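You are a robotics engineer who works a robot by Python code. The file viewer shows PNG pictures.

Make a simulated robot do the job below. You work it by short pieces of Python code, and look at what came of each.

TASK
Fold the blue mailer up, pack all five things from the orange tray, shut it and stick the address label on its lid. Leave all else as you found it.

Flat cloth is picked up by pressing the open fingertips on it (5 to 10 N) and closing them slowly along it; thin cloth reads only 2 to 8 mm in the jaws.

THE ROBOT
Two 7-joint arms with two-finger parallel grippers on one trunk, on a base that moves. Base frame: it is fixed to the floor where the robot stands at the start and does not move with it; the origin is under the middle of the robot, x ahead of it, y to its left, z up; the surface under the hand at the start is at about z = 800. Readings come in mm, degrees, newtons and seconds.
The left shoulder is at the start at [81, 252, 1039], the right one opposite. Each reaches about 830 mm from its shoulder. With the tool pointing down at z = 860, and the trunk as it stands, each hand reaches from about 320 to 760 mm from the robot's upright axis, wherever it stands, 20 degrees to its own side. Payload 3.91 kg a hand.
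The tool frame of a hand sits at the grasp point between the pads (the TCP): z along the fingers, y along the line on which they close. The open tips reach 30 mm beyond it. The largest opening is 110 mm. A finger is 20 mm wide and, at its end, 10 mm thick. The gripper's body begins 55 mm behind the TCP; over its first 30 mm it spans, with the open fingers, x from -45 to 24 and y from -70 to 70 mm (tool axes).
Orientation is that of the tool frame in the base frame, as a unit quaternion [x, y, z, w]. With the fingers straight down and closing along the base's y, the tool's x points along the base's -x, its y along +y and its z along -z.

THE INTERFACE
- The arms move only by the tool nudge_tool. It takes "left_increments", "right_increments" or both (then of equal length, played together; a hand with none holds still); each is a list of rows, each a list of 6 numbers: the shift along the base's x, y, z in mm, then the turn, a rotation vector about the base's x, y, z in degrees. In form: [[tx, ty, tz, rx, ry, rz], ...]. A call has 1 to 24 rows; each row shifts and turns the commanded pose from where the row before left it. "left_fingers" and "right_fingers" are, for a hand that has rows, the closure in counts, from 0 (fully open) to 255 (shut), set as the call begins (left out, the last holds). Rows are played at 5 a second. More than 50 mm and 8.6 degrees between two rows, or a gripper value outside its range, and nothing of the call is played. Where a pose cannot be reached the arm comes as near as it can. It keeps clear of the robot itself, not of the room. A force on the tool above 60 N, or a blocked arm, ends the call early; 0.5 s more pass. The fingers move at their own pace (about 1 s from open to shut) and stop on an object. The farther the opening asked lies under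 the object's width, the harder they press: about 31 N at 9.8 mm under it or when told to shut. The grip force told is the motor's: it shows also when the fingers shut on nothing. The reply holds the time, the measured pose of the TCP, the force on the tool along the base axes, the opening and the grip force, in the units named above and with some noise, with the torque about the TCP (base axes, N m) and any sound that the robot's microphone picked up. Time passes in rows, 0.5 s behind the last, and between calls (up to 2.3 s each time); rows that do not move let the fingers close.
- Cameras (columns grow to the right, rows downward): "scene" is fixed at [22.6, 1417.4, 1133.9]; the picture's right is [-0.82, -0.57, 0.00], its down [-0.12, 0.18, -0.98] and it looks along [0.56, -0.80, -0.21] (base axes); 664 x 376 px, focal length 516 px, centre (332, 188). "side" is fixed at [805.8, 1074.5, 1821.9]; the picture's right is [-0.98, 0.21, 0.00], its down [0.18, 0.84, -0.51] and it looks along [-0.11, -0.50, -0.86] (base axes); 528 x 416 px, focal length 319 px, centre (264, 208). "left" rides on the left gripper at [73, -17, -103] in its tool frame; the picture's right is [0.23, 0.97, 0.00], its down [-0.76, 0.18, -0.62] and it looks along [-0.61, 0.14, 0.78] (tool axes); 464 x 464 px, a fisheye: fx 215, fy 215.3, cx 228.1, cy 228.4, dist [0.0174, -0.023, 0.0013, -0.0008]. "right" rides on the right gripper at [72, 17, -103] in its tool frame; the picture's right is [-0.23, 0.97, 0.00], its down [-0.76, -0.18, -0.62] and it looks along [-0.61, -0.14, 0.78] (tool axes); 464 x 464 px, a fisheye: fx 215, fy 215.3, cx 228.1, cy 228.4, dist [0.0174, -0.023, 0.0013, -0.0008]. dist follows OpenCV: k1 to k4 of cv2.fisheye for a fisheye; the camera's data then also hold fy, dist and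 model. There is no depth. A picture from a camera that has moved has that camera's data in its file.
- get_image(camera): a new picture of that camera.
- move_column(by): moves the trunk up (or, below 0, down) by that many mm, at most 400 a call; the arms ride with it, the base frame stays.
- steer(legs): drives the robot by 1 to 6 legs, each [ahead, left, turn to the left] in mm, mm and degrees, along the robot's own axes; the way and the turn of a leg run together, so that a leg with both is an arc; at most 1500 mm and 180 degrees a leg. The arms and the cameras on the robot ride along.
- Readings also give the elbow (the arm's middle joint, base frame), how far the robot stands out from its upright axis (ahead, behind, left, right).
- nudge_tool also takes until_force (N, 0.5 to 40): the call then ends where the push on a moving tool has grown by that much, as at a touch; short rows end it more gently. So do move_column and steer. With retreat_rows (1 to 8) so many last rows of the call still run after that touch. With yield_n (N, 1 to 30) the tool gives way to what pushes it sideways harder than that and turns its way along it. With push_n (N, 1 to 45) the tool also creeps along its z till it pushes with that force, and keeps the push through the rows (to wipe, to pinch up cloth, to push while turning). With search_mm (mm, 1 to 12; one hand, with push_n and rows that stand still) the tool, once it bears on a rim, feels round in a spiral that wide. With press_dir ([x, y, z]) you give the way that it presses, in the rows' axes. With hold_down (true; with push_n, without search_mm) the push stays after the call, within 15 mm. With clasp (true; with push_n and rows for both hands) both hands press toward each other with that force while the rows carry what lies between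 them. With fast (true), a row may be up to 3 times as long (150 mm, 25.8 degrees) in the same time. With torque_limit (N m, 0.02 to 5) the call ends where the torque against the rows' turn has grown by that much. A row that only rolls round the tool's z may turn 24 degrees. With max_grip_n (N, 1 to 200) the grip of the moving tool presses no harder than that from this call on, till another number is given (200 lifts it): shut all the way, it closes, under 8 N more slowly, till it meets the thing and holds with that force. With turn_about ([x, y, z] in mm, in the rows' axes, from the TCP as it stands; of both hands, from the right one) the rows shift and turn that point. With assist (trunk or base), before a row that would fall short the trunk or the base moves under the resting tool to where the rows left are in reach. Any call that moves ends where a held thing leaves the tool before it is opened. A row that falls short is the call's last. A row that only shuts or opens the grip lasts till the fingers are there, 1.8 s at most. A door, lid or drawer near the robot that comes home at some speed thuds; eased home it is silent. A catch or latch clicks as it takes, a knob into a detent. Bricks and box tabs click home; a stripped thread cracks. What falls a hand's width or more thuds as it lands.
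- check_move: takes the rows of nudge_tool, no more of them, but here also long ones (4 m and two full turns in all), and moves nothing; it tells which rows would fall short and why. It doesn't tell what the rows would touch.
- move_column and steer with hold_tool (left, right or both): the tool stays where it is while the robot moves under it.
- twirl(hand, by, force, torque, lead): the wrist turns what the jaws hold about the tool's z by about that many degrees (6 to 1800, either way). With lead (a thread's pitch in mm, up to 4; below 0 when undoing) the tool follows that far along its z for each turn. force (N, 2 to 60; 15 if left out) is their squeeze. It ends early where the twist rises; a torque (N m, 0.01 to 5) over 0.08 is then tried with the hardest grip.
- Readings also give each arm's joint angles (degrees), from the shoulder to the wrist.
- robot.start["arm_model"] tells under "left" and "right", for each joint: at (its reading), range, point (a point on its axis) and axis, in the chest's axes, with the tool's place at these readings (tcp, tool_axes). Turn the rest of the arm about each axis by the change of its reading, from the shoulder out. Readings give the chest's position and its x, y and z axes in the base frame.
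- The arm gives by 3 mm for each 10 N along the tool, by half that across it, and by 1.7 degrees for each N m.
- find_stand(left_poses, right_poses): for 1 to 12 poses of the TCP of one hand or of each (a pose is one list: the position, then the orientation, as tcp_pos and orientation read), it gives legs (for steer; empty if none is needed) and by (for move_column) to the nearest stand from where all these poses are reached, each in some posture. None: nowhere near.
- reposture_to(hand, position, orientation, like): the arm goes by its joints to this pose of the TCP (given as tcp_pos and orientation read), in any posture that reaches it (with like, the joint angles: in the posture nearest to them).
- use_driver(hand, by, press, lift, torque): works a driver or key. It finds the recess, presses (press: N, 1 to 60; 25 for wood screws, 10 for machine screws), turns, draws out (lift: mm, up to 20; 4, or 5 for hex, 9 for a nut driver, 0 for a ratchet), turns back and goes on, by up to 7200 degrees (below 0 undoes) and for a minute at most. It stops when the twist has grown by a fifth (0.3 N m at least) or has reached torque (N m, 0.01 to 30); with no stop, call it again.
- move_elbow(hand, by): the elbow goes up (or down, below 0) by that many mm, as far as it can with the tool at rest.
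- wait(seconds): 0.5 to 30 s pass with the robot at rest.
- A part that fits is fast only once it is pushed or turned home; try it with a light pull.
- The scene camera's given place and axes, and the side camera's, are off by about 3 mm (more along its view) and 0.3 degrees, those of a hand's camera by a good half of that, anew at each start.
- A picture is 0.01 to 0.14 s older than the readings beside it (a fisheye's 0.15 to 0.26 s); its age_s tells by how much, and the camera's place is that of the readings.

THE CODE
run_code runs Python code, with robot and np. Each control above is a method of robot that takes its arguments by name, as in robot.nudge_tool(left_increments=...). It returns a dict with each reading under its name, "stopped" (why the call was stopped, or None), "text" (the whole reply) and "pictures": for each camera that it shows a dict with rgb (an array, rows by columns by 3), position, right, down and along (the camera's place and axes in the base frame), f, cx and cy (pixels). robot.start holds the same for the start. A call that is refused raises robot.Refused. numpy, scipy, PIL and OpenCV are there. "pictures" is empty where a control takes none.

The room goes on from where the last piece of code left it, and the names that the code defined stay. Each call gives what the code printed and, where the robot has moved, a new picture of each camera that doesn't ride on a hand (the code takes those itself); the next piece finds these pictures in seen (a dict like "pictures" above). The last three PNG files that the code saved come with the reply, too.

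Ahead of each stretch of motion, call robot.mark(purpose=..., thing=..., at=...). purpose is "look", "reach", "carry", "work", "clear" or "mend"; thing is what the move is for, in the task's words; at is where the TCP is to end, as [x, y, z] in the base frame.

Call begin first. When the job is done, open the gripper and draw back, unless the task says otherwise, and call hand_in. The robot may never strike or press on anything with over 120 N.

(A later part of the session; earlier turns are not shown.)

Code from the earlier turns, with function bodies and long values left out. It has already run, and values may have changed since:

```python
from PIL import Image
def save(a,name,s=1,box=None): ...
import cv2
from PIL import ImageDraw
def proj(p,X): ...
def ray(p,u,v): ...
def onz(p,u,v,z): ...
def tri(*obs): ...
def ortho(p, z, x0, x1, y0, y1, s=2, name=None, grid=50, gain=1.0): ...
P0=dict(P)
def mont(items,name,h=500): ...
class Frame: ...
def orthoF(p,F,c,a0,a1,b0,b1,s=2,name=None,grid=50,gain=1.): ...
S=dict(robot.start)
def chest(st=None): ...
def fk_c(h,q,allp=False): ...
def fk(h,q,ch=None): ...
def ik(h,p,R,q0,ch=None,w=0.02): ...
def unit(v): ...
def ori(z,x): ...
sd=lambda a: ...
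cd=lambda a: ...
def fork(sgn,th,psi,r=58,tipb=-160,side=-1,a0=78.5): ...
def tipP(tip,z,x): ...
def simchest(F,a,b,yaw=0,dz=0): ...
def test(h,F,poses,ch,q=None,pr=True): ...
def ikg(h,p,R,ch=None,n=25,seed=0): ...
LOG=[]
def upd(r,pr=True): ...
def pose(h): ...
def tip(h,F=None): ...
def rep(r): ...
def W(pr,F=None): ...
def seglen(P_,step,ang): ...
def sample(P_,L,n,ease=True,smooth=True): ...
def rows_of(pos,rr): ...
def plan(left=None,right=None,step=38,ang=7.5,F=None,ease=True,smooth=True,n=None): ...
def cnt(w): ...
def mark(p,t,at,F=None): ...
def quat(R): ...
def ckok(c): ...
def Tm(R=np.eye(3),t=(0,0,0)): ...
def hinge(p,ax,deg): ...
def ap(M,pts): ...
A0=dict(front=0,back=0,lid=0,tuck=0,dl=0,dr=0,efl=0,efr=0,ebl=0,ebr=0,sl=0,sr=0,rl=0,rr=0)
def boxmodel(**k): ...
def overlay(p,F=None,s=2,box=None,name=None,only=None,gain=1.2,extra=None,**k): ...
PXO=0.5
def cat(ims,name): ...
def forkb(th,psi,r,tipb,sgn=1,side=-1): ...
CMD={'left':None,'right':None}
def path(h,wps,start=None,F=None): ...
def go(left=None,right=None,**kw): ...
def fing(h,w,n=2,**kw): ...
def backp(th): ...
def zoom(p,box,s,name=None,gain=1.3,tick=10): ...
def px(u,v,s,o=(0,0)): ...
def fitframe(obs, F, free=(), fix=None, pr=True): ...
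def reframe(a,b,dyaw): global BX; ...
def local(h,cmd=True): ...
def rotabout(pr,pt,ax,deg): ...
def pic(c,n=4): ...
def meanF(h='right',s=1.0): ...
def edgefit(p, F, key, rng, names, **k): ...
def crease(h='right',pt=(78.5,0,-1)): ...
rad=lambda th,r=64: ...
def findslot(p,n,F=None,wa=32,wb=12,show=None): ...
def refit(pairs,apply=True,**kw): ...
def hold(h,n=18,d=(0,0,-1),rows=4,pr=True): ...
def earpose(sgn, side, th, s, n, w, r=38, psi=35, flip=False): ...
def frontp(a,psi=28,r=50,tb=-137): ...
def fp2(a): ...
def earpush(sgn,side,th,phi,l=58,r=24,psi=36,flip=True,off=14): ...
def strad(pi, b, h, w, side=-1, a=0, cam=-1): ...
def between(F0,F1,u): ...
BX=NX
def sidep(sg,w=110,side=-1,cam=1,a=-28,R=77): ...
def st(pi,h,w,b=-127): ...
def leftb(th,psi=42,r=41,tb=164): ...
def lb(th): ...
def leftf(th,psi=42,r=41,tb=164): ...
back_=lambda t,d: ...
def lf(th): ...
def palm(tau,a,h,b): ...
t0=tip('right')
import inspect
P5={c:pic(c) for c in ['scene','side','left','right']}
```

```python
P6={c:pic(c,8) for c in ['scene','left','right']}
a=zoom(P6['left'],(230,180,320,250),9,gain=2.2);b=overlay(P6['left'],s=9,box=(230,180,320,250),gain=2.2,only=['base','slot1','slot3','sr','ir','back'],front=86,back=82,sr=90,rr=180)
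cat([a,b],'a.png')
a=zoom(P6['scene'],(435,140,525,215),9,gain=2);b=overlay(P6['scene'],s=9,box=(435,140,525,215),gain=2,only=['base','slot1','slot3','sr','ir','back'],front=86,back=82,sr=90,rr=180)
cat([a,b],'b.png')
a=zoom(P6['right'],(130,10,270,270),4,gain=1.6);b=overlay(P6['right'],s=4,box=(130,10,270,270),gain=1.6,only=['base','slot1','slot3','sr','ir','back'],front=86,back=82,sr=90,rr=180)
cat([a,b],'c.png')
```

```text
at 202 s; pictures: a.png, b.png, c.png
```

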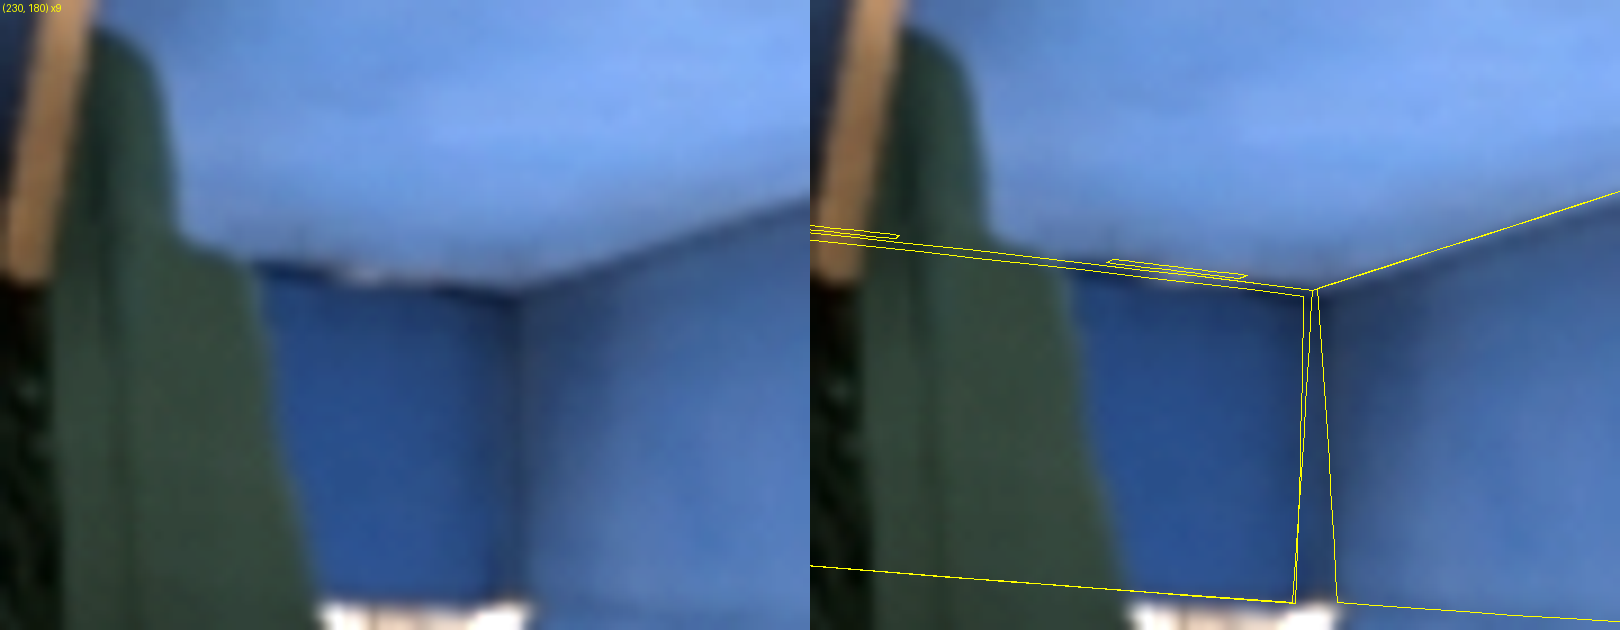

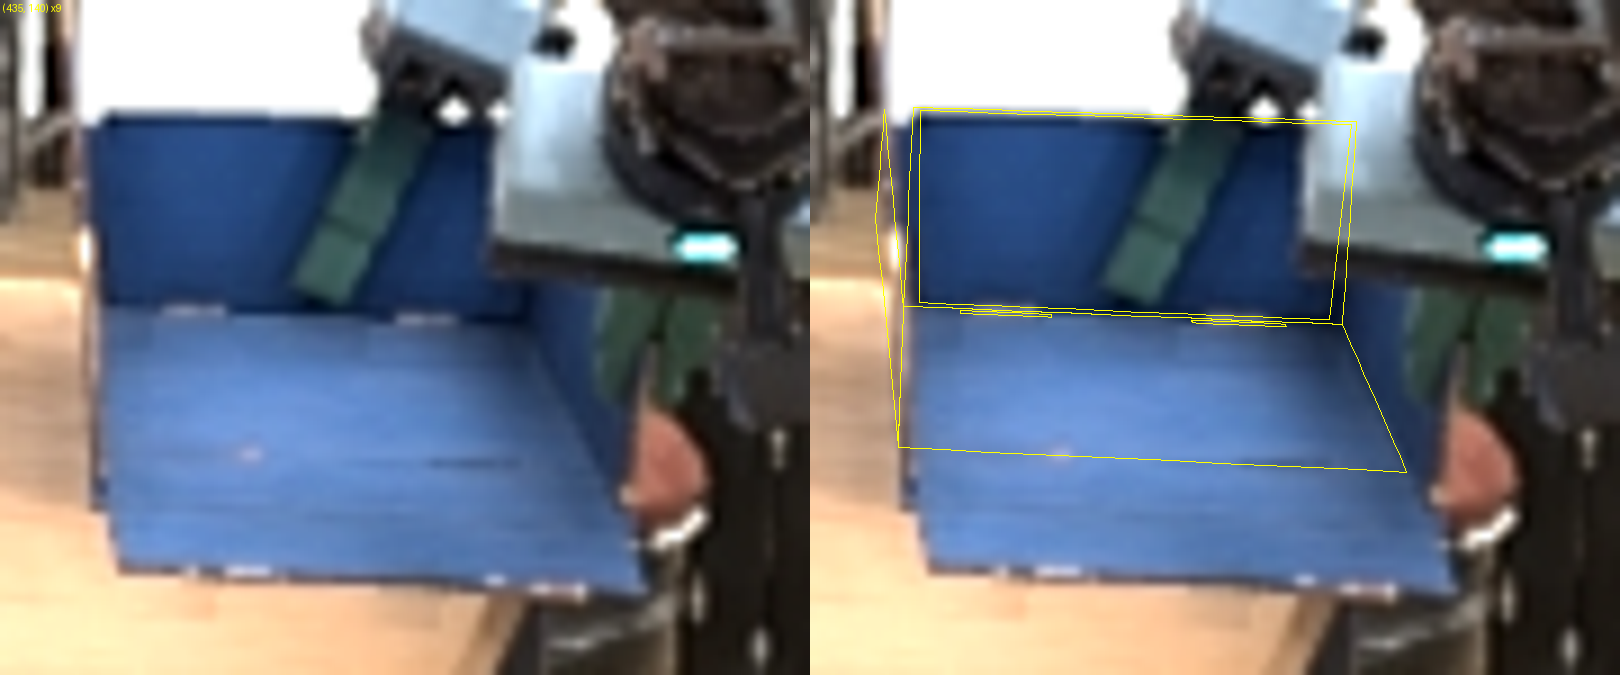

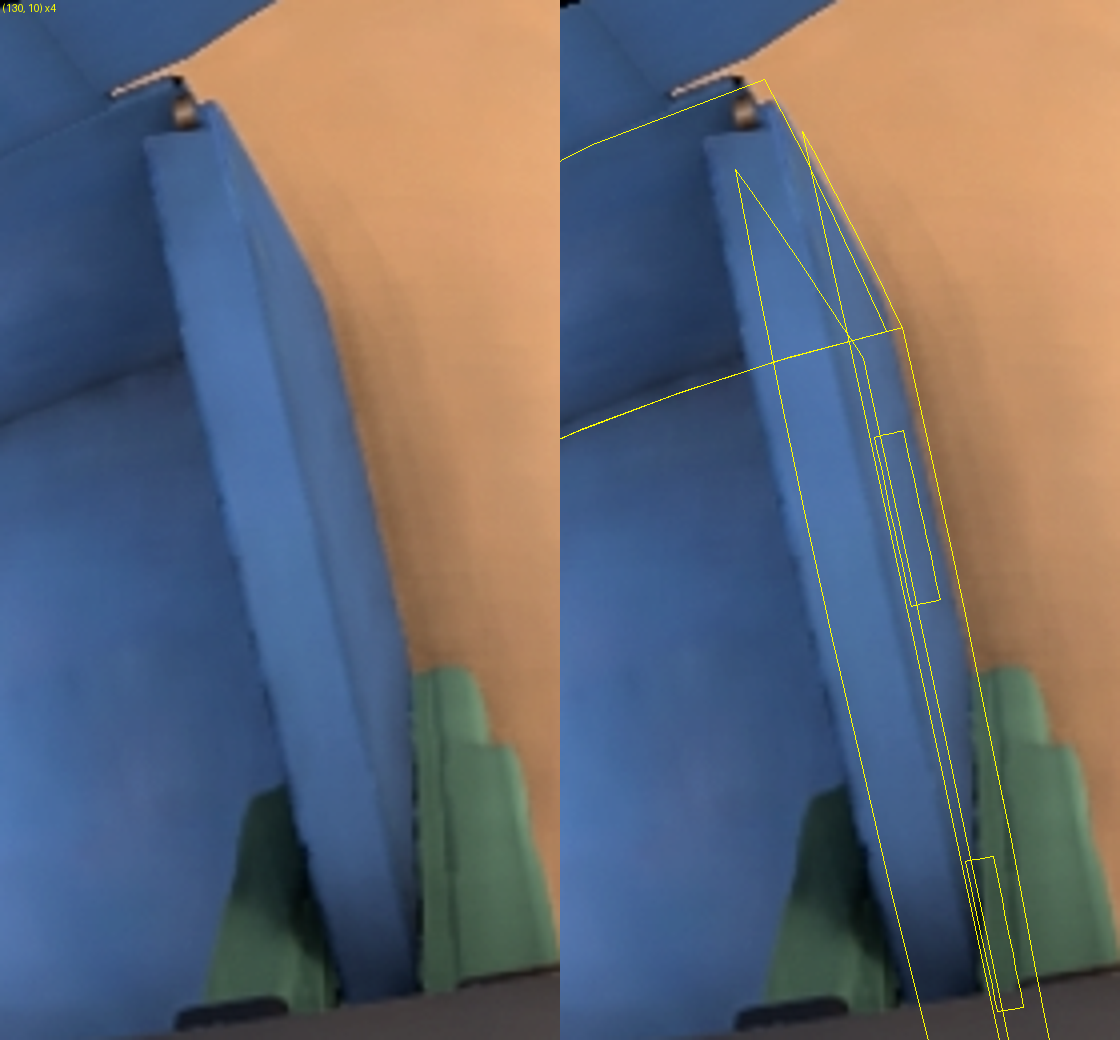

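```python
p=P6['right']
a=zoom(p,(150,18,200,68),18,gain=1.8);
D=ImageDraw.Draw(a)
for i in range(150,200,5): D.line([((i-150)*18,0),((i-150)*18,8)],fill=(255,255,0));D.text(((i-150)*18+2,10),str(i),fill=(255,255,0))
for i in range(20,68,5): D.line([(0,(i-18)*18),(8,(i-18)*18)],fill=(255,255,0));D.text((10,(i-18)*18),str(i),fill=(255,255,0))
a.save('a.png')
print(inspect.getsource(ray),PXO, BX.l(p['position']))
def onpl(p,uv,ax,val,F=None):
    F=F or BX;o=F.l(np.array(p['position'],float));d=F.R.T@np.array(ray(p,uv)).reshape(-1)[-3:];t=(val-o[ax])/d[ax];return o+t*d
print(ray(p,(170,40)))
```

```text
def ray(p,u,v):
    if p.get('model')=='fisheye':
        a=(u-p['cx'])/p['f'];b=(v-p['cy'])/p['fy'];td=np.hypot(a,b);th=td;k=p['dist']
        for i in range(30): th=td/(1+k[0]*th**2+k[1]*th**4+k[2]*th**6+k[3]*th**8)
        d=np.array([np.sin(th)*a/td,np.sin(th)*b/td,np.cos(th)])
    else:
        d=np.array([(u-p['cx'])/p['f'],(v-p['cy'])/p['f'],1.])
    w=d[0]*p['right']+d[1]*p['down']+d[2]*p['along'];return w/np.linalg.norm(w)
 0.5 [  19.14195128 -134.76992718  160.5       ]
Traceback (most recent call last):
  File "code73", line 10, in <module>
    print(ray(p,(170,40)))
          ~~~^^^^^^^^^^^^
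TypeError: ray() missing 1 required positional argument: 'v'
at 202 s; pictures: a.png
```

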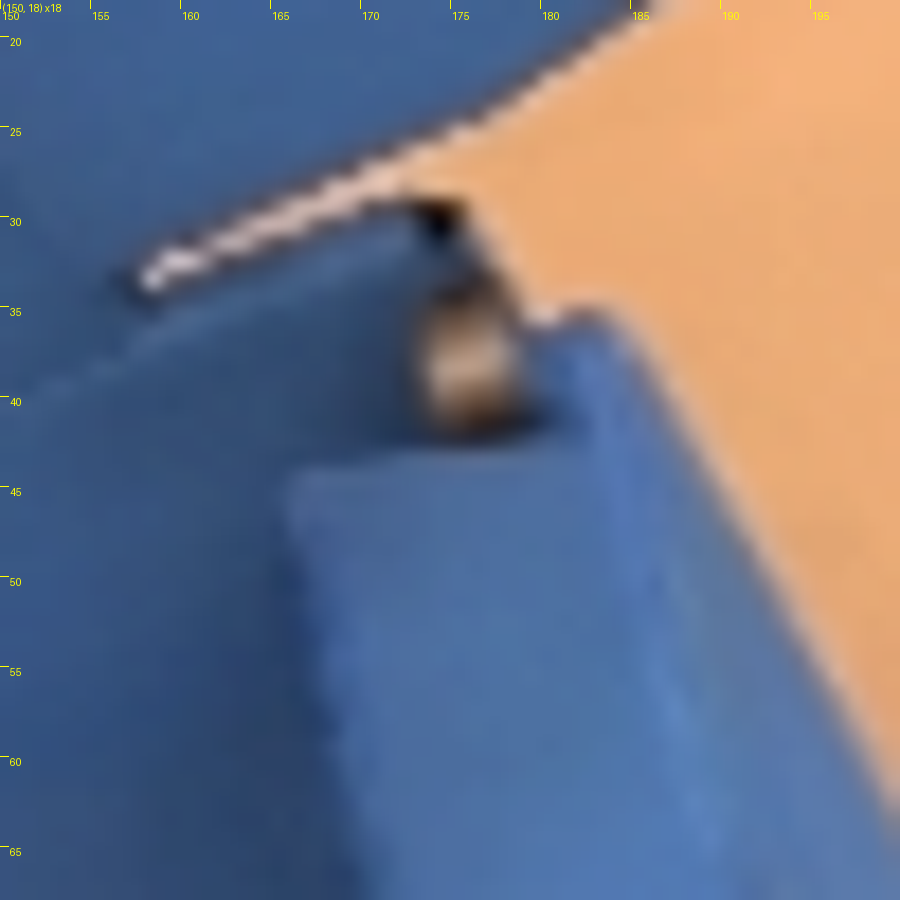

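```python
def onpl(p,uv,ax,val,F=None):
    F=F or BX;o=F.l(np.array(p['position'],float));d=F.R.T@ray(p,uv[0]-.5,uv[1]-.5);t=(val-o[ax])/d[ax];return o+t*d
for n,uv,ax,v in [('strip in',(166,44.3),0,76),('strip out',(182,42.3),0,76),('outer top corner',(184,35.3),0,78.5),('backwall top corner outer',(175.5,29),2,73),('bw top inner',(172,32),2,73),('ear top',(176,36),2,71),('lid hinge end',(158,35.5),2,73),('outer bottom corner',(130+325/4,10+295/4),2,-1),('inner corner base',(130+185/4,10+355/4),2,0)]:
    print(n,onpl(p,uv,ax,v).round(1))
print(LOG[-1][:1500])
for t in LOG[-6:]:
    import re
    print([l for l in t.split('\n') if l.startswith(('clock','right_tcp','right_contact','right_width','right_moment'))])
```

```text
strip in [  76.  -114.4   83.6]
strip out [  76.  -120.4   81. ]
outer top corner [  78.5 -122.1   82.5]
backwall top corner outer [  91.8 -117.3   73. ]
bw top inner [  90.5 -115.4   73. ]
ear top [  88.5 -116.5   71. ]
lid hinge end [  91.5 -108.5   73. ]
outer bottom corner [  86.5 -121.1   -1. ]
inner corner base [ 81.8 -92.5   0. ]
clock: 201.9
left_tcp_pos: [411.0, 16.6, 861.3]
left_orientation: [0.532, 0.742, -0.197, 0.357]
left_contact_force: [2.7, -1.2, 0.3]
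left_mean force: [2.36, -0.95, -0.08]
left_moment: [0.02, -0.06, 0.13]
left_width: 2.2
left_grasp_force: 31.5
left_joint angles: [86.2, 75.7, -62.2, 132.2, 107.0, -49.4, -47.0]
left_elbow: [81.2, 297.2, 995.6]
right_tcp_pos: [591.2, -233.5, 840.1]
right_orientation: [0.963, 0.191, 0.185, -0.038]
right_contact_force: [0.1, 0.5, 23.8]
right_mean force: [0.36, 0.11, 21.51]
right_moment: [-0.45, 0.52, 0.15]
right_width: 9.1
right_grasp_force: 13.2
right_joint angles: [145.1, 27.2, -120.2, 121.9, -106.8, 63.2, 95.6]
right_elbow: [578.2, -534.0, 1149.8]
right joints allow a turn about the tool's z of: [80.0, -280.0]
trunk travel left (down, up): [-311.0, 203.0]
robot x, y, heading: [102.7, -294.4, 19.3]
stands out: [532.0, 315.0, 640.0, 454.0]
chest position: [162.5, -276.8, 1060.2]
chest axes: [[0.7919, 0.277, -0.5442], [-0.3302, 0.9439, -0.0001], [0.5136, 0.1798, 0.8389]]
['clock: 193.8', 'right_tcp_pos: [568.6, -245.2, 857.6]', 'right_contact_force: [-1.0, 1.9, -0.2]', 'right_moment: [0.07, 0.0, -0.03]', 'right_width: 12.9']
['clock: 195.7', 'right_tcp_pos: [590.1, -236.6, 858.7]', 'right_contact_force: [-3.2, 1.8, -0.7]', 'right_moment: [0.07, 0.05, 0.04]', 'right_width: 13.0']
['clock: 196.9', 'right_tcp_pos: [590.9, -235.1, 852.6]', 'right_contact_force: [-1.9, 2.4, 0.9]', 'right_moment: [0.08, 0.0, 0.06]', 'right_width: 12.9']
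['clock: 199.8', 'right_tcp_pos: [591.4, -233.5, 840.6]', 'right_contact_force: [0.1, -0.3, 4.6]', 'right_moment: [-0.07, 0.36, 0.06]', 'right_width: 12.8']
['clock: 200.5', 'right_tcp_pos: [591.2, -233.6, 840.6]', 'right_contact_force: [-1.4, 3.3, 3.7]', 'right_moment: [-0.22, 0.25, 0.01]', 'right_width: 9.0']
['clock: 201.9', 'right_tcp_pos: [591.2, -233.5, 840.1]', 'right_contact_force: [0.1, 0.5, 23.8]', 'right_moment: [-0.45, 0.52, 0.15]', 'right_width: 9.1']
at 202 s; pictures: none, as the robot has not moved
```

```python
for c in ['left','right']:
    try: refit([(P6[c],'slot0'),(P6[c],'slot2')],apply=False)
    except Exception as e: print(c,e)
def handprims(h,w):
    s=-1 if h=='left' else 1
    return {'f+':[((-10,w/2,5),(10,w/2+10,30)),((-10,w/2,-55),(10,w/2+16,5))],'f-':[((-10,-w/2-10,5),(10,-w/2,30)),((-10,-w/2-16,-55),(10,-w/2,5))],
            'palm':[((-45,-70,-85),(27,70,-55))],'body':[((-45,-48,-200),(40,48,-85))],'cam':[((30,s*17-22,-135),(95,s*17+22,-88))]}
def boxd(P,lo,hi):
    d=np.maximum(np.array(lo)-P,P-np.array(hi));return np.linalg.norm(np.maximum(d,0),axis=1)+np.minimum(d.max(1),0)
def samp(poly,st=5):
    from matplotlib.path import Path
def samp(poly,st=5.):
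    poly=np.array(poly,float);o=poly[0];e1=unit(poly[1]-o);nn=unit(np.cross(poly[1]-o,poly[-1]-o));e2=np.cross(nn,e1)
    q=np.stack([(poly-o)@e1,(poly-o)@e2],1).astype('float32');g=np.mgrid[q[:,0].min():q[:,0].max():st,q[:,1].min():q[:,1].max():st].reshape(2,-1).T
    g=np.array([x for x in g if cv2.pointPolygonTest(q,(float(x[0]),float(x[1])),False)>=0]).reshape(-1,2)
    ed=np.concatenate([np.linspace(a,b,int(np.linalg.norm(b-a)/2.5)+2) for a,b in zip(poly,np.roll(poly,-1,0))])
    return np.concatenate([o+g[:,:1]*e1+g[:,1:]*e2,ed])
def cloud(skip=(),**k): return {n:samp(p) for n,p in boxmodel(**k).items() if not n.startswith('slot') and n not in skip}
def handcloud(h,pr,w):
    o=[]
    for n,bs in handprims(h,w).items():
        for lo,hi in bs: o.append(np.stack(np.meshgrid(*[np.linspace(a,b,max(2,int((b-a)/7)+1)) for a,b in zip(lo,hi)]),-1).reshape(-1,3))
    return np.concatenate(o)@pr[1].T+pr[0]
def clear(h,pr,w,C,lim=12):
    out=[]
    for cn,P in C.items():
        Q=(P-pr[0])@pr[1]
        for n,bs in handprims(h,w).items():
            d=min(boxd(Q,lo,hi).min() for lo,hi in bs)
            if d<lim: out.append('%s/%s %.0f'%(n,cn,d))
    return out
def lowest(h,pr,w): return handcloud(h,pr,w)[:,2].min()
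ST=dict(front=84,back=83,sr=90,rr=180,ebr=90,efr=90)
C=cloud(**ST)
print('R now',clear('right',local('right',False),9,C))
print('L now',clear('left',local('left',False),2,C))
def lpose(a,b,h,psi): return tipP([a,b,h],[0,-cd(psi),-sd(psi)],[0,sd(psi),-cd(psi)])
C['R']=handcloud('right',palm(22,33,10,-117),12)
print('R next',clear('right',palm(22,33,10,-117),10,cloud(**ST),25))
l0=local('left')
path=[back_(l0,35),lpose(-70,178,85,52),lpose(-25,100,95,66),lpose(3,25,50,73),lpose(3,10,8,75)]
for t,w in zip(path,[30,60,76,76,76]): print(clear('left',t,w,C,25))
go(left=path,dry=True)
```

```text
slot0 [ 2.8 -1.2] 0.053
slot2 [-14.5  -2.2] 0.098
shift [-4.7 -1.7] dyaw 0.57
slot0 [1.  4.5] 0.118
slot2 [-0.5  3.3] 0.131
shift [2.  3.9] dyaw 0.85
R now ['f+/base 6', 'f-/base 6', 'palm/front 12', 'f+/efr 2', 'f-/efr 7', 'palm/efr -1', 'f+/ebr 2', 'f-/ebr 7', 'f+/sr -1', 'f-/sr 10', 'palm/sr -2', 'f+/ir 7', 'f-/ir 2', 'palm/ir -2']
L now ['f+/efl 2', 'f-/efl -1']
R next ['f+/base 6', 'f-/base 7', 'f+/efr 9', 'f-/efr 12', 'palm/efr -2', 'f+/ebr 2', 'f-/ebr 8', 'palm/ebr 25', 'cam/lid 21', 'cam/dr 20', 'f+/sr -1', 'f-/sr 11', 'palm/sr -2', 'body/sr 25', 'f+/ir 7', 'f-/ir 3', 'palm/ir -2', 'body/ir 25']
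['f+/efl 17', 'f-/efl 13']
['f-/efl 21']
['f-/front 21']
['palm/lid 21']
['f+/base 6', 'f-/base 6', 'palm/front 21', 'palm/back 17', 'palm/lid 16']
Traceback (most recent call last):
  File "code75", line 43, in <module>
    go(left=path,dry=True)
    ~~^^^^^^^^^^^^^^^^^^^^
  File "code18", line 7, in go
    r=_go(left=left,right=right,**kw)
  File "code9", line 48, in go
    out=plan(left,right,step,ang,F,ease,smooth,n)
  File "code9", line 39, in plan
    PP={h:path(h,w,F=F) for h,w in(('left',left),('right',right)) if w}
          ~~~~^^^^^^^^^
TypeError: 'list' object is not callable
at 202 s; pictures: none, as the robot has not moved
```

```python
import linecache,ast
WP=path
src=''.join(linecache.getlines('code9'))
for nd in ast.parse(src).body:
    if isinstance(nd,ast.FunctionDef) and nd.name in('path','plan'):
        s=ast.get_source_segment(src,nd);print(s)
        if nd.name=='path': exec(s,globals())
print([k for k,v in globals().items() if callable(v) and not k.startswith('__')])
go(left=WP,dry=True)
```

```text
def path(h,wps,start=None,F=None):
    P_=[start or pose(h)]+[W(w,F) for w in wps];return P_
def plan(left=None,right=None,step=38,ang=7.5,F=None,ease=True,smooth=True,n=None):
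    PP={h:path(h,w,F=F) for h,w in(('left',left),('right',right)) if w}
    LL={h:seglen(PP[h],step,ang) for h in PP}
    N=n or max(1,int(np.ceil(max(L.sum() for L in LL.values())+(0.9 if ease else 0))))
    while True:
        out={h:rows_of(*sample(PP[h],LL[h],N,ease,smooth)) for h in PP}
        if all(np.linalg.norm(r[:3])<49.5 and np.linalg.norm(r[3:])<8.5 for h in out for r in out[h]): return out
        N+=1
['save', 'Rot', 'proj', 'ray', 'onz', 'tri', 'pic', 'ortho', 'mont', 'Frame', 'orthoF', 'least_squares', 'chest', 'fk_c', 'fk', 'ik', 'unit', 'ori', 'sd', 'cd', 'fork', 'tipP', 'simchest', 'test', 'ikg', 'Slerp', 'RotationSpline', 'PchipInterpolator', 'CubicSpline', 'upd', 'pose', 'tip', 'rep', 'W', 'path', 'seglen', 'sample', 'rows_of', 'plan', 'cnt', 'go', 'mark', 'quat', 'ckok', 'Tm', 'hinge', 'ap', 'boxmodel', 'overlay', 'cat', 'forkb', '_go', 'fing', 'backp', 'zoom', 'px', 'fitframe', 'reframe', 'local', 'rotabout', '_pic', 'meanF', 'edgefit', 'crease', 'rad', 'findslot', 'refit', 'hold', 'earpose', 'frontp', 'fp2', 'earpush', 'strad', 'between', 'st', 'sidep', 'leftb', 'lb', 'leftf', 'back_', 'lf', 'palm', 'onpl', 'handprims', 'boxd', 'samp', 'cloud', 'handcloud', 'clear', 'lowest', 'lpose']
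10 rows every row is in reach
at 202 s; pictures: scene, side
```

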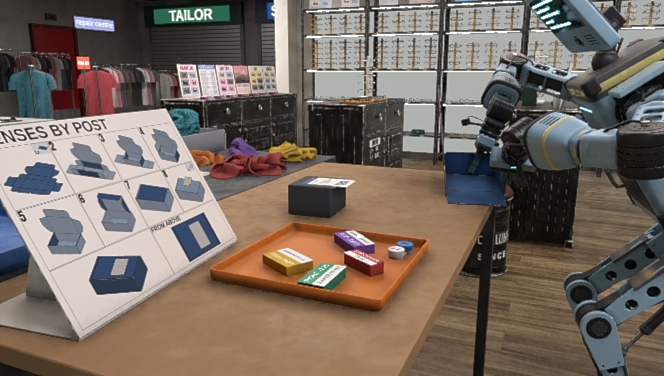

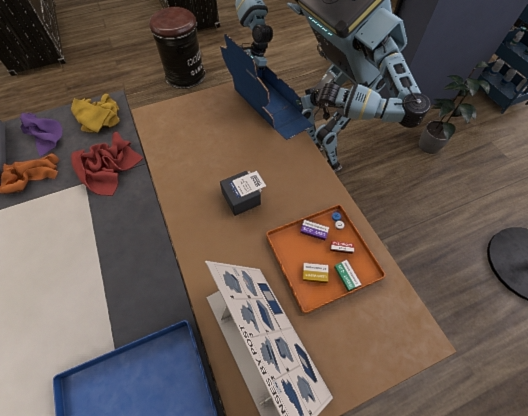

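```python
reframe(1.5,2,0)
for h in CMD: CMD[h]=None
C=cloud(**ST);C['R']=handcloud('right',local('right',False),9)
l0=local('left',False)
WP=[back_(l0,38),lpose(-68,180,92,52),lpose(-22,100,92,66)]
for t in WP+[lpose(1,25,50,73),lpose(1,8,8,75)]: print(clear('left',t,76,C,20))
mark('reach','blue mailer base',lpose(1,8,0,75)[0])
go(left=WP,lw=76)
P7={c:pic(c,6) for c in ['scene','left','right']}
cat([zoom(P7['scene'],(435,100,545,215),7,gain=1.6),zoom(P7['left'],(0,0,464,464),1.7)],'a.png')
```

```text
[]
[]
[]
[]
['f+/base 5', 'f-/base 5', 'palm/front 19', 'palm/back 19', 'palm/lid 18']
t 204.2 stopped None
  left tip [-23.9 100.2  90.8] z [-0.   -0.41 -0.91] F [0.3 0.2 0. ] M [ 0.03  0.01 -0.02] w 76.3 g 0.2 q [110, 46, -66, 118, 96, -84, -16]
  right tip [  -0.4 -119.     9.9] z [ 0.37  0.01 -0.93] F [ 0.7  1.4 22.1] M [-0.08  0.21 -0.07] w 9.1 g 13.6 q [145, 27, -120, 122, -107, 63, 96]
  > left joints allow a turn about the tool's z of: [150.0, -190.0]
at 204 s; pictures: scene, side, a.png
```

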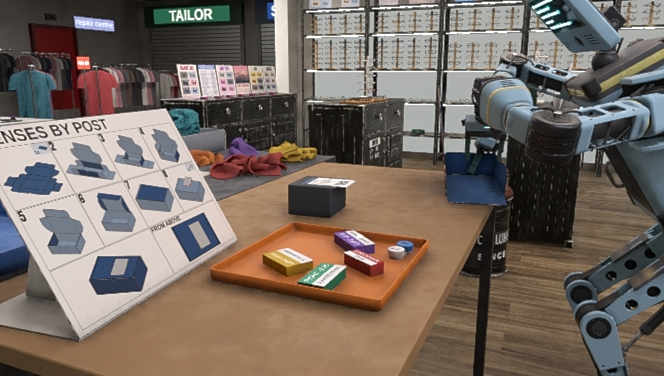

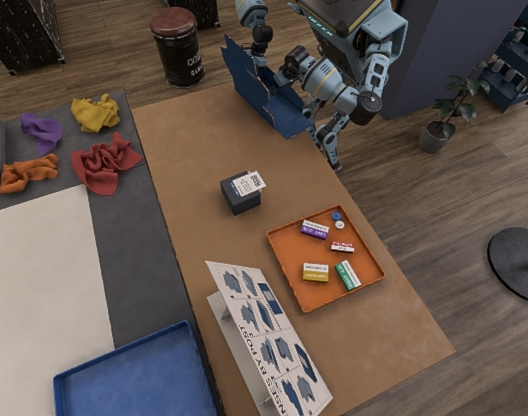

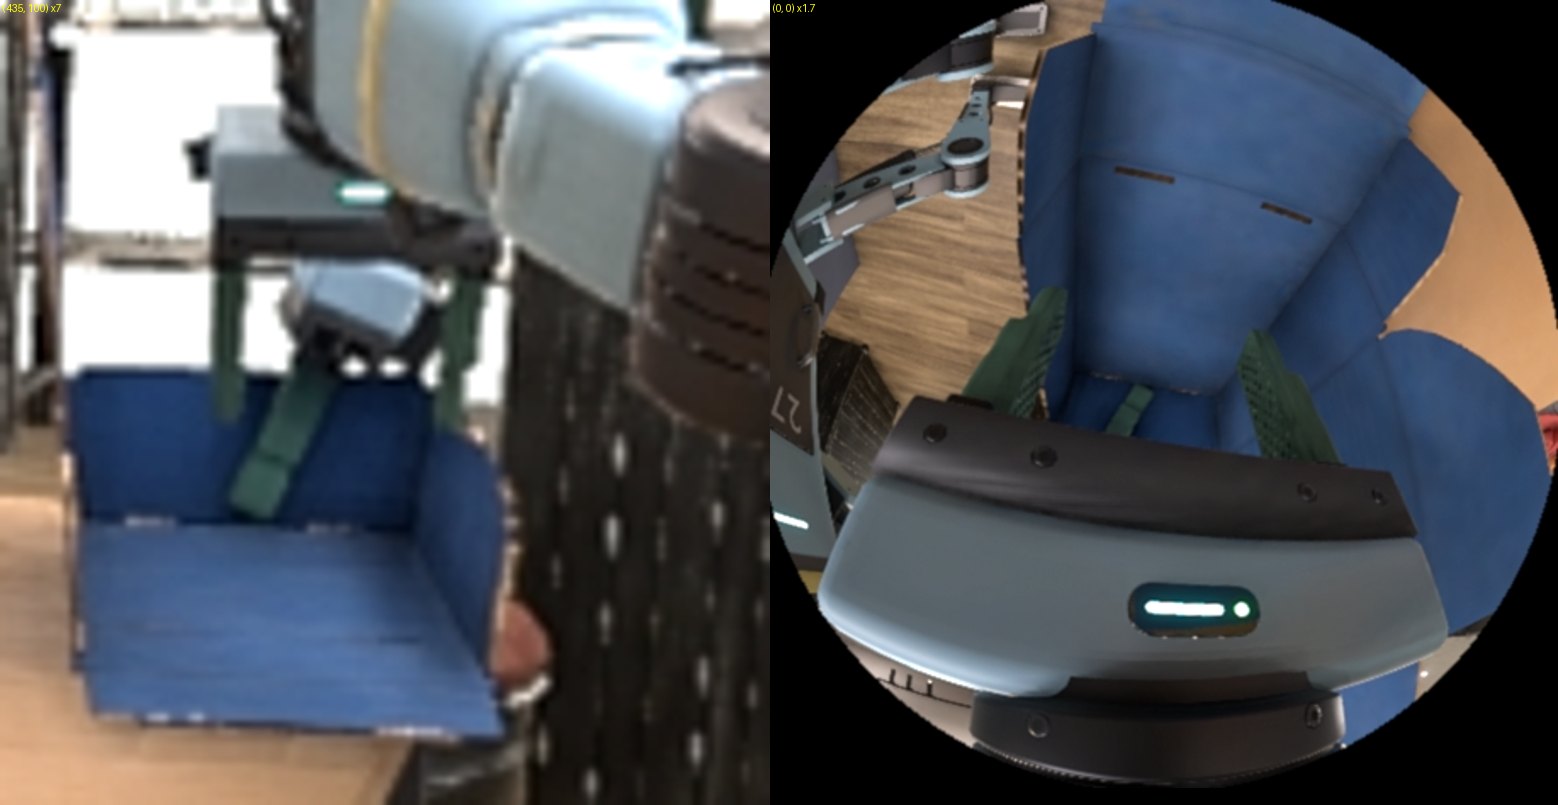

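```python
def drawpts(p,box,s,lines,gain=1.5,col=(255,255,0)):
    im=Image.fromarray(np.clip(p['rgb']*float(gain),0,255).astype('uint8')).crop(box);im=im.resize((int(im.width*s),int(im.height*s)),Image.BICUBIC);D=ImageDraw.Draw(im)
    for L in lines:
        L=np.array(L,float);pts=np.concatenate([np.linspace(a,b,8) for a,b in zip(L[:-1],L[1:])])
        D.line([tuple(x) for x in (proj(p,pts)+PXO-box[:2])*s],fill=col,width=1)
    return im
def prof(h,y,pts):
    p,R=pose(h);return [p+R@np.array([x,y,z]) for x,z in pts]
ps=pic('scene',16)
Lx=[prof('right',y,[(27,-85),(27,-55),(-27,-55),(-27,-85),(27,-85)]) for y in(-60,)]+[prof('right',0,[(-27,-55),(-45,-55),(-45,-85)]),prof('right',-10,[(10,-55),(10,30),(-10,30),(-10,-55)])]
bx=(465,130,510,180)
cat([drawpts(ps,bx,17,[],gain=1.8),drawpts(ps,bx,17,Lx+[BX.w(np.array([[-76,-115,76],[76,-115,76.]]))],gain=1.8)],'a.png')
# the hands as they stood at the start
for k in P0: print(k,P0[k]['rgb'].shape)
st0=robot.start
print(st0['left_tcp_pos'],st0['left_orientation'],st0['right_tcp_pos'],st0['right_orientation'])
uv=proj(P0['scene'],np.array(st0['left_tcp_pos'],float));print(uv)
bx=(int(uv[0])-45,int(uv[1])-90,int(uv[0])+45,int(uv[1])+20)
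uv=proj(P0['side'],np.array(st0['left_tcp_pos'],float));print(uv)
bx2=(int(uv[0])-45,int(uv[1])-70,int(uv[0])+45,int(uv[1])+40)
cat([zoom(P0['scene'],bx,8,gain=1.6),zoom(P0['side'],bx2,8,gain=1.6)],'b.png')
```

```text
scene (376, 664, 3)
side (416, 528, 3)
left (464, 464, 3)
right (464, 464, 3)
[427.6, 445.0, 1114.6] [-0.001, 1.0, 0.0, 0.0] [479.4, -29.6, 1116.3] [0.0, 1.0, 0.0, 0.001]
[442.53486097  82.81416966]
[341.98810368 130.37502408]
at 204 s; pictures: a.png, b.png
```

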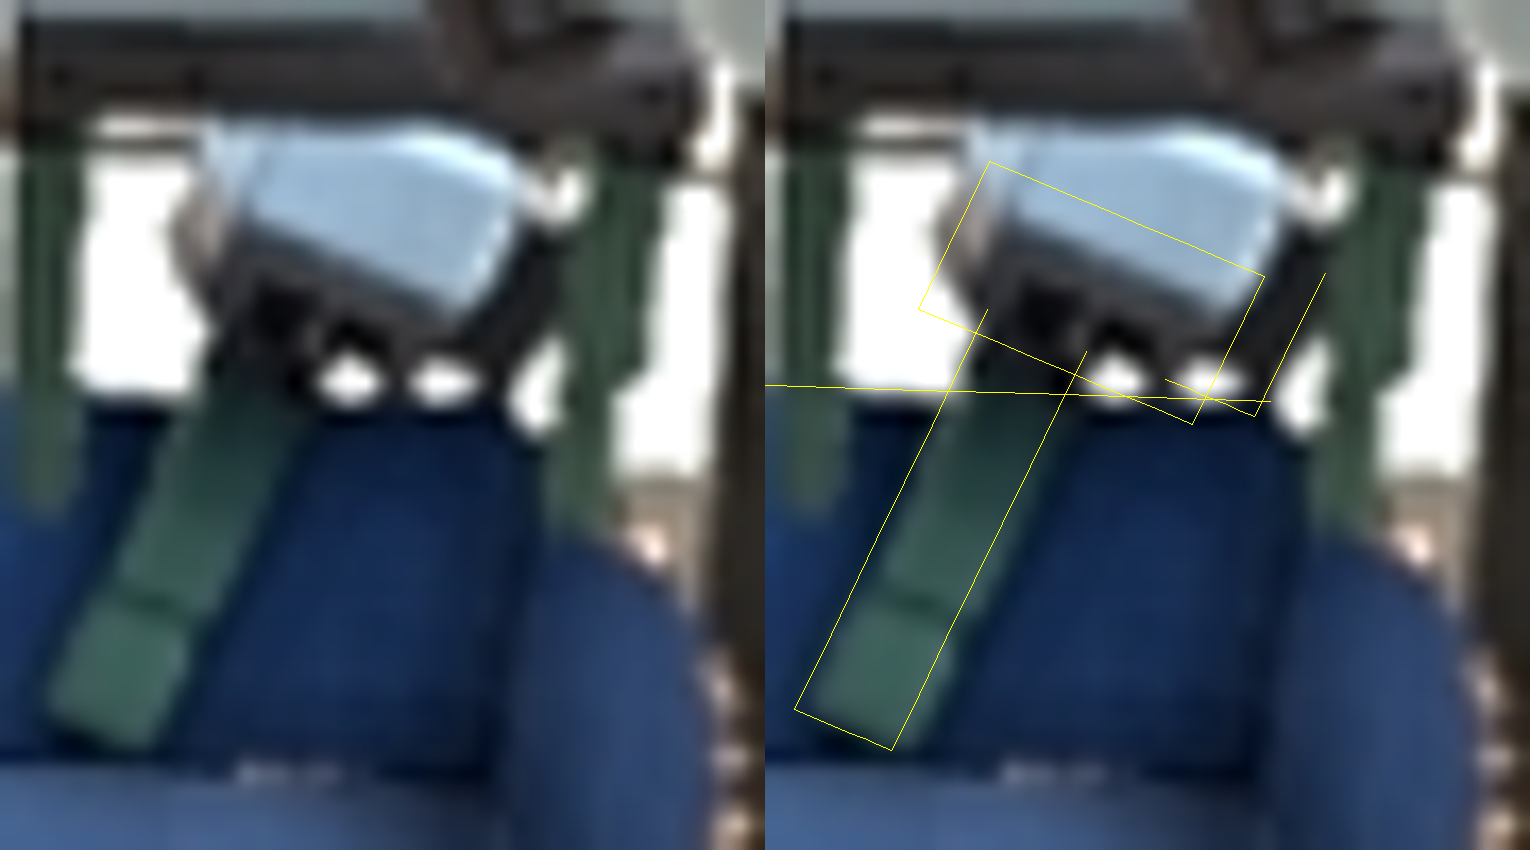

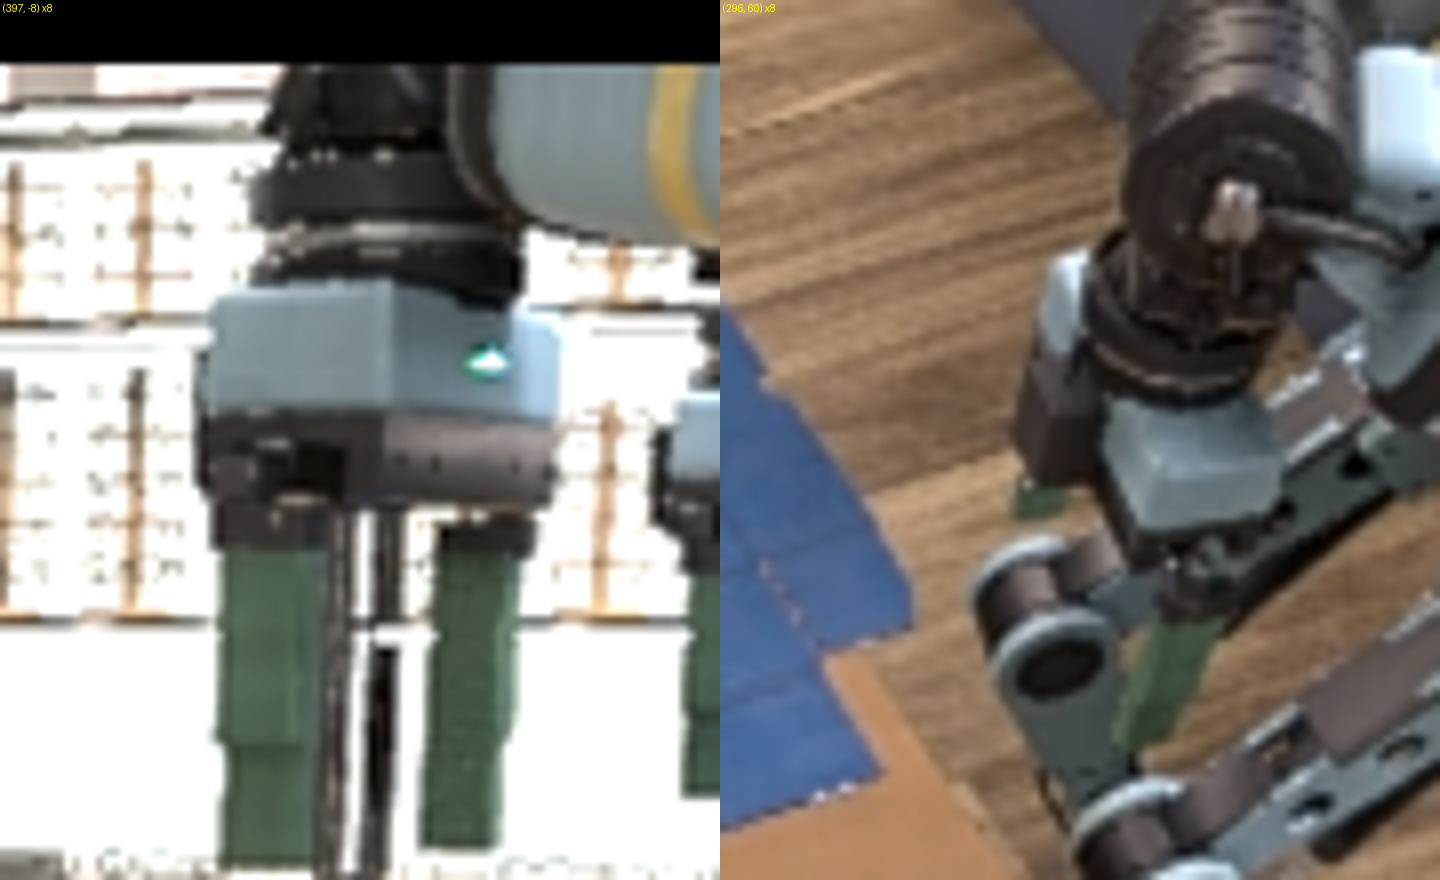

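```python
reframe(1.5,0,0)
for h in CMD: CMD[h]=None
go(left=[lpose(-2,30,50,73),lpose(0,8,7,75)],pr=False)
hold('left',30)
print(local('right',False)[0].round(1))
```

```text
t 206.9 stopped None
  left tip [-0.7 10.8  2.6] z [ 0.   -0.27 -0.96] F [-0.6  4.1 28.6] M [ 0.17  0.39 -0.15] w 76.3 g 0.2 q [108, 26, -77, 104, 82, -84, -12]
  right tip [  -2.  -119.     9.6] z [ 0.37  0.   -0.93] F [ 1.5  2.  21.6] M [-0.22  0.15 -0.06] w 9.1 g 13.0 q [145, 27, -120, 122, -107, 63, 96]
  > left joints allow a turn about the tool's z of: [160.0, -190.0]
[ -13.1 -119.1   37.5]
at 207 s; pictures: scene, side
```

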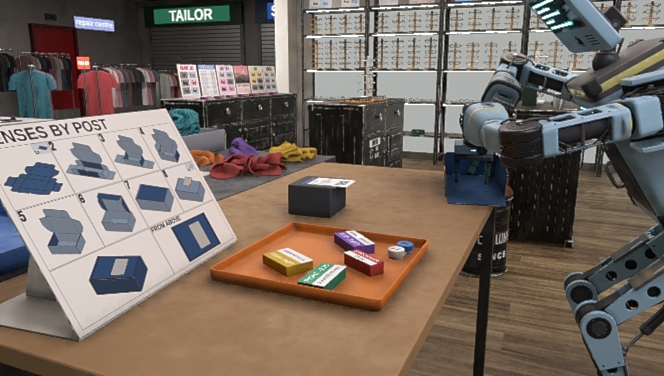

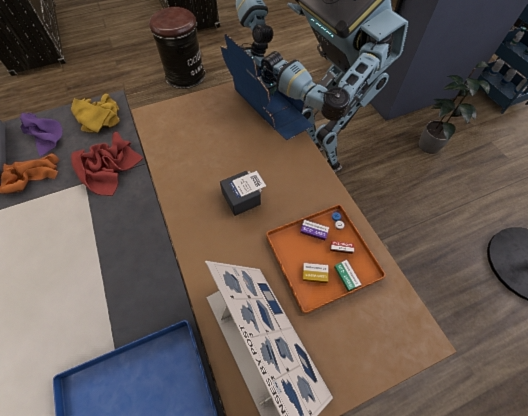

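```python
def lockp(side,a,h,b,roll=4,tau=22):
    p,R=palm(tau,a,h,b);return rotabout((p,R),[a,b,h],[side,0,0],roll)
t=lockp(-1,24,15,-121.5);print(t[1][:,2].round(3))
mark('work','right side wall of the blue mailer',t[0])
upd(robot.nudge_tool(right_increments=[[0,0,6.5,0,0,0]]))
CMD['right']=None
go(right=[lockp(-1,0,14,-119.5,1),t],rw=16.5,step=10,max_grip_n=40)
```

```text
[ 0.375 -0.065 -0.925]
t 207.5 stopped None
  left tip [-0.7 10.8  2.5] z [ 0.   -0.26 -0.96] F [-2.8  5.  32.3] M [0.18 0.32 0.01] w 76.3 g 0.9 q [108, 26, -77, 104, 82, -84, -12]
  right tip [  -2.1 -118.9    9.6] z [ 0.37  0.01 -0.93] F [2.8 3.5 6.8] M [-0.07  0.5   0.25] w 9.1 g 13.4 q [145, 27, -120, 122, -107, 63, 95]
  > right joints allow a turn about the tool's z of: [80.0, -280.0]
t 208.6 stopped None
  left tip [-0.6 10.7  2.5] z [ 0.   -0.26 -0.97] F [-3.   5.3 29.8] M [0.22 0.31 0.03] w 76.3 g 0.6 q [108, 26, -77, 104, 82, -84, -12]
  right tip [  23.1 -120.8   14. ] z [ 0.38 -0.06 -0.92] F [-1.3  2.1  0. ] M [ 0.02 -0.01  0.01] w 16.2 g 0.9 q [145, 24, -120, 116, -105, 66, 92]
  > right joints allow a turn about the tool's z of: [80.0, -270.0]
at 209 s; pictures: scene, side
```

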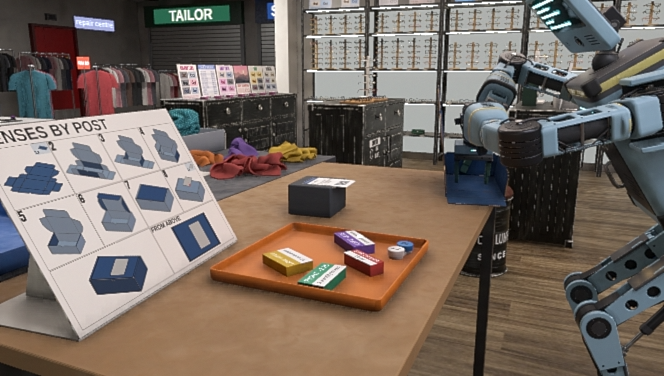

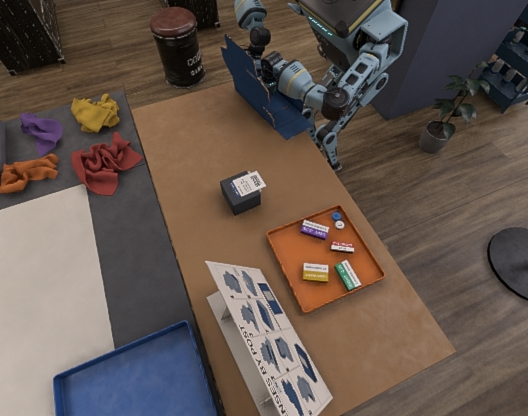

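```python
def inc(d,F=None): return [float(x) for x in (F or BX).d(d)]+[0,0,0]
upd(robot.nudge_tool(right_increments=[inc([0,-1.3,0]),[0]*6,[0]*6],right_fingers=255,max_grip_n=8))
upd(robot.nudge_tool(right_increments=[[0]*6]*6,push_n=35,press_dir=[0,0,-1]));CMD['right']=None
P7={c:pic(c,8) for c in ['scene','left','right']}
cat([zoom(P7['scene'],(435,130,525,215),7,gain=1.8),zoom(P7['left'],(0,0,464,464),1.4),zoom(P7['right'],(100,0,330,270),2.4)],'a.png')
```

```text
t 209.6 stopped None
  left tip [-0.7 10.7  2.5] z [ 0.   -0.26 -0.97] F [-2.   5.1 30.5] M [0.16 0.28 0.02] w 76.3 g 0.4 q [108, 26, -77, 104, 82, -84, -12]
  right tip [  24.  -120.5   12.3] z [ 0.38 -0.05 -0.92] F [-1.1  5.1  0.3] M [ 0.52 -0.03  0.18] w 12.2 g 9.5 q [145, 24, -120, 116, -105, 65, 92]
  > right joints allow a turn about the tool's z of: [80.0, -270.0]
t 211.2 stopped None
  left tip [-0.7 10.7  2.5] z [ 0.   -0.26 -0.97] F [ 1.2  3.6 27.4] M [ 0.15  0.37 -0.03] w 76.3 g 0.3 q [108, 26, -77, 104, 82, -84, -12]
  right tip [  21.9 -119.7    7.6] z [ 0.36 -0.04 -0.93] F [-2.7  0.8 32. ] M [0.48 1.14 0.05] w 12.1 g 9.2 q [144, 25, -120, 116, -104, 65, 91]
  > right joints allow a turn about the tool's z of: [110.0, -270.0]
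at 212 s; pictures: scene, side, a.png
```

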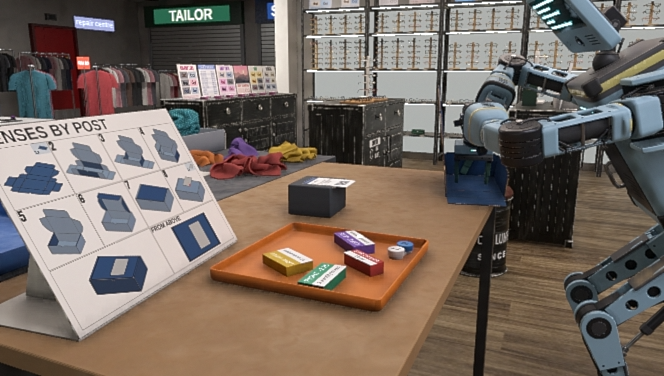

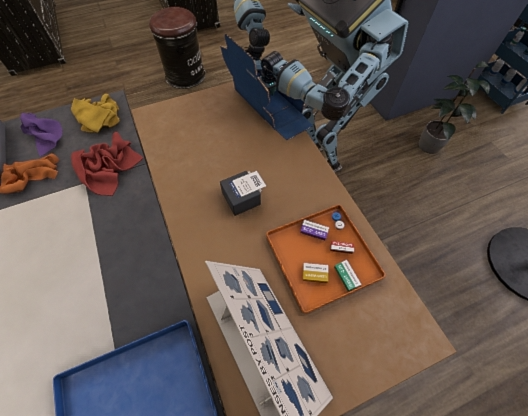

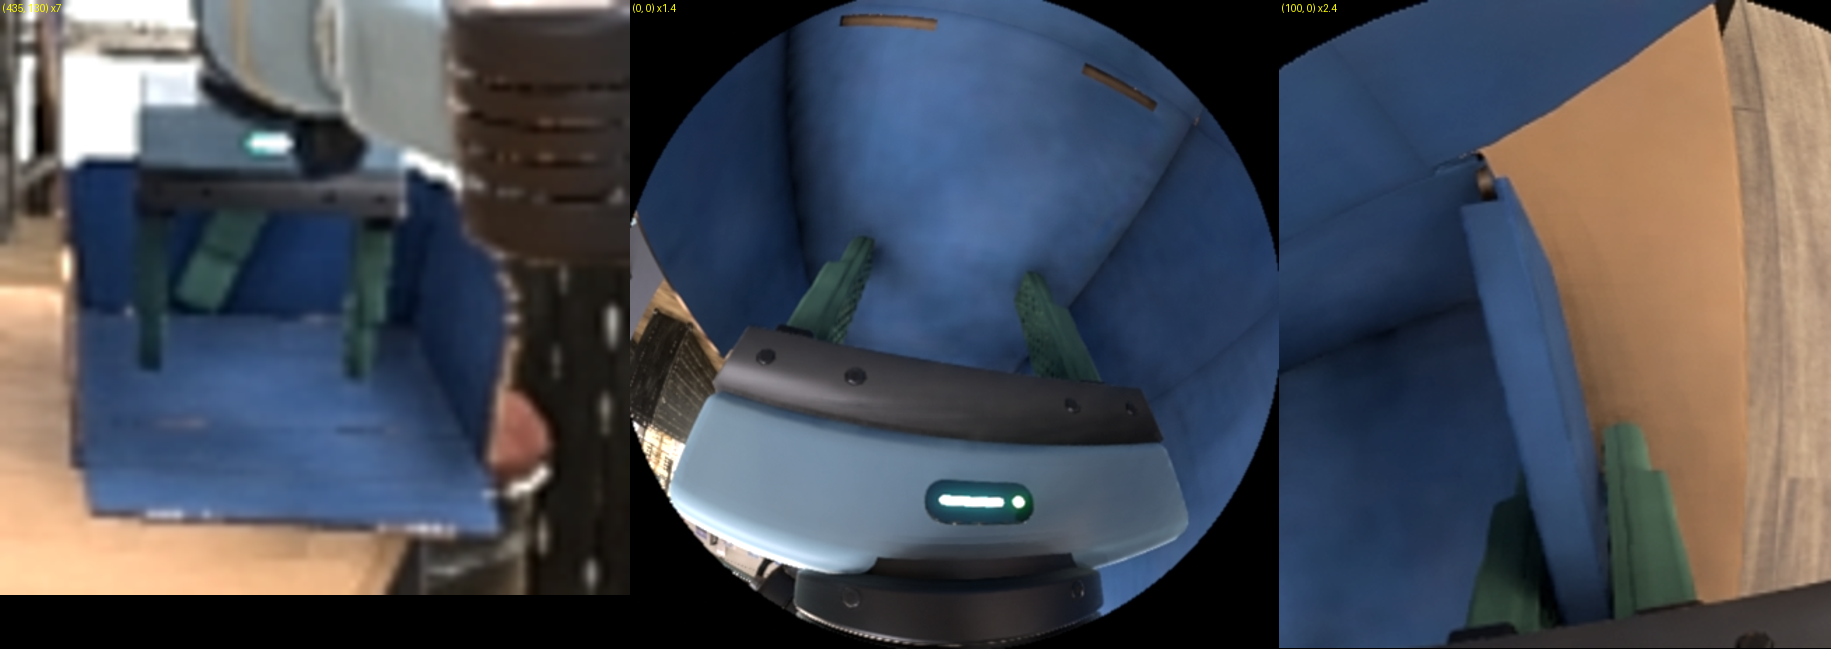

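```python
print(LOG[-1]); print([l for t in LOG for l in t.split('\n') if any(k in l.lower() for k in('click','sound','thud','heard','micro'))])
def tickzoom(p,box,s,gain=1.8,st=5):
    a=zoom(p,box,s,gain=gain);D=ImageDraw.Draw(a)
    for i in range(int(np.ceil(box[0]/st))*st,box[2],st): x=(i-box[0])*s;D.line([(x,0),(x,8)],fill=(255,255,0));D.text((x+2,12),str(i),fill=(255,255,0))
    for i in range(int(np.ceil(box[1]/st))*st,box[3],st): y=(i-box[1])*s;D.line([(0,y),(8,y)],fill=(255,255,0));D.text((10,y),str(i),fill=(255,255,0))
    return a
ps=pic('scene',24)
cat([tickzoom(P7['right'],(160,52,210,102),16),tickzoom(ps,(443,148,500,182),16,gain=2.2)],'a.png')
cat([tickzoom(P7['scene'],(443,168,500,182),16,gain=2.2),tickzoom(P6['scene'],(443,168,500,182),16,gain=2.2)],'b.png')
```

```text
clock: 211.2
left_tcp_pos: [550.8, -101.2, 834.3]
left_orientation: [0.556, 0.821, -0.073, 0.11]
left_contact_force: [-0.2, 3.8, 27.4]
left_mean force: [-0.96, 3.41, 28.3]
left_still pressing with: 30
left_moment: [0.0, 0.4, -0.03]
left_width: 76.3
left_grasp_force: 0.3
left_joint angles: [108.1, 26.3, -77.3, 104.3, 81.5, -83.9, -11.8]
left_elbow: [342.3, 183.0, 973.8]
right_tcp_pos: [612.9, -223.8, 838.3]
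right_orientation: [0.964, 0.192, 0.186, -0.012]
right_contact_force: [-2.8, -0.3, 32.0]
right_mean force: [-3.05, 0.71, 24.28]
right_moment: [0.02, 1.24, 0.05]
right_width: 12.1
right_grasp_force: 9.2
right_joint angles: [143.6, 24.7, -119.6, 115.5, -104.3, 65.2, 90.8]
right_elbow: [582.0, -517.6, 1144.1]
right joints allow a turn about the tool's z of: [110.0, -270.0]
trunk travel left (down, up): [-310.0, 204.0]
robot x, y, heading: [102.7, -294.4, 19.3]
stands out: [556.0, 316.0, 439.0, 439.0]
chest position: [160.8, -275.5, 1058.8]
chest axes: [[0.7928, 0.2771, -0.5428], [-0.3302, 0.9439, -0.0005], [0.5122, 0.1796, 0.8399]]
[]
at 212 s; pictures: a.png, b.png
```

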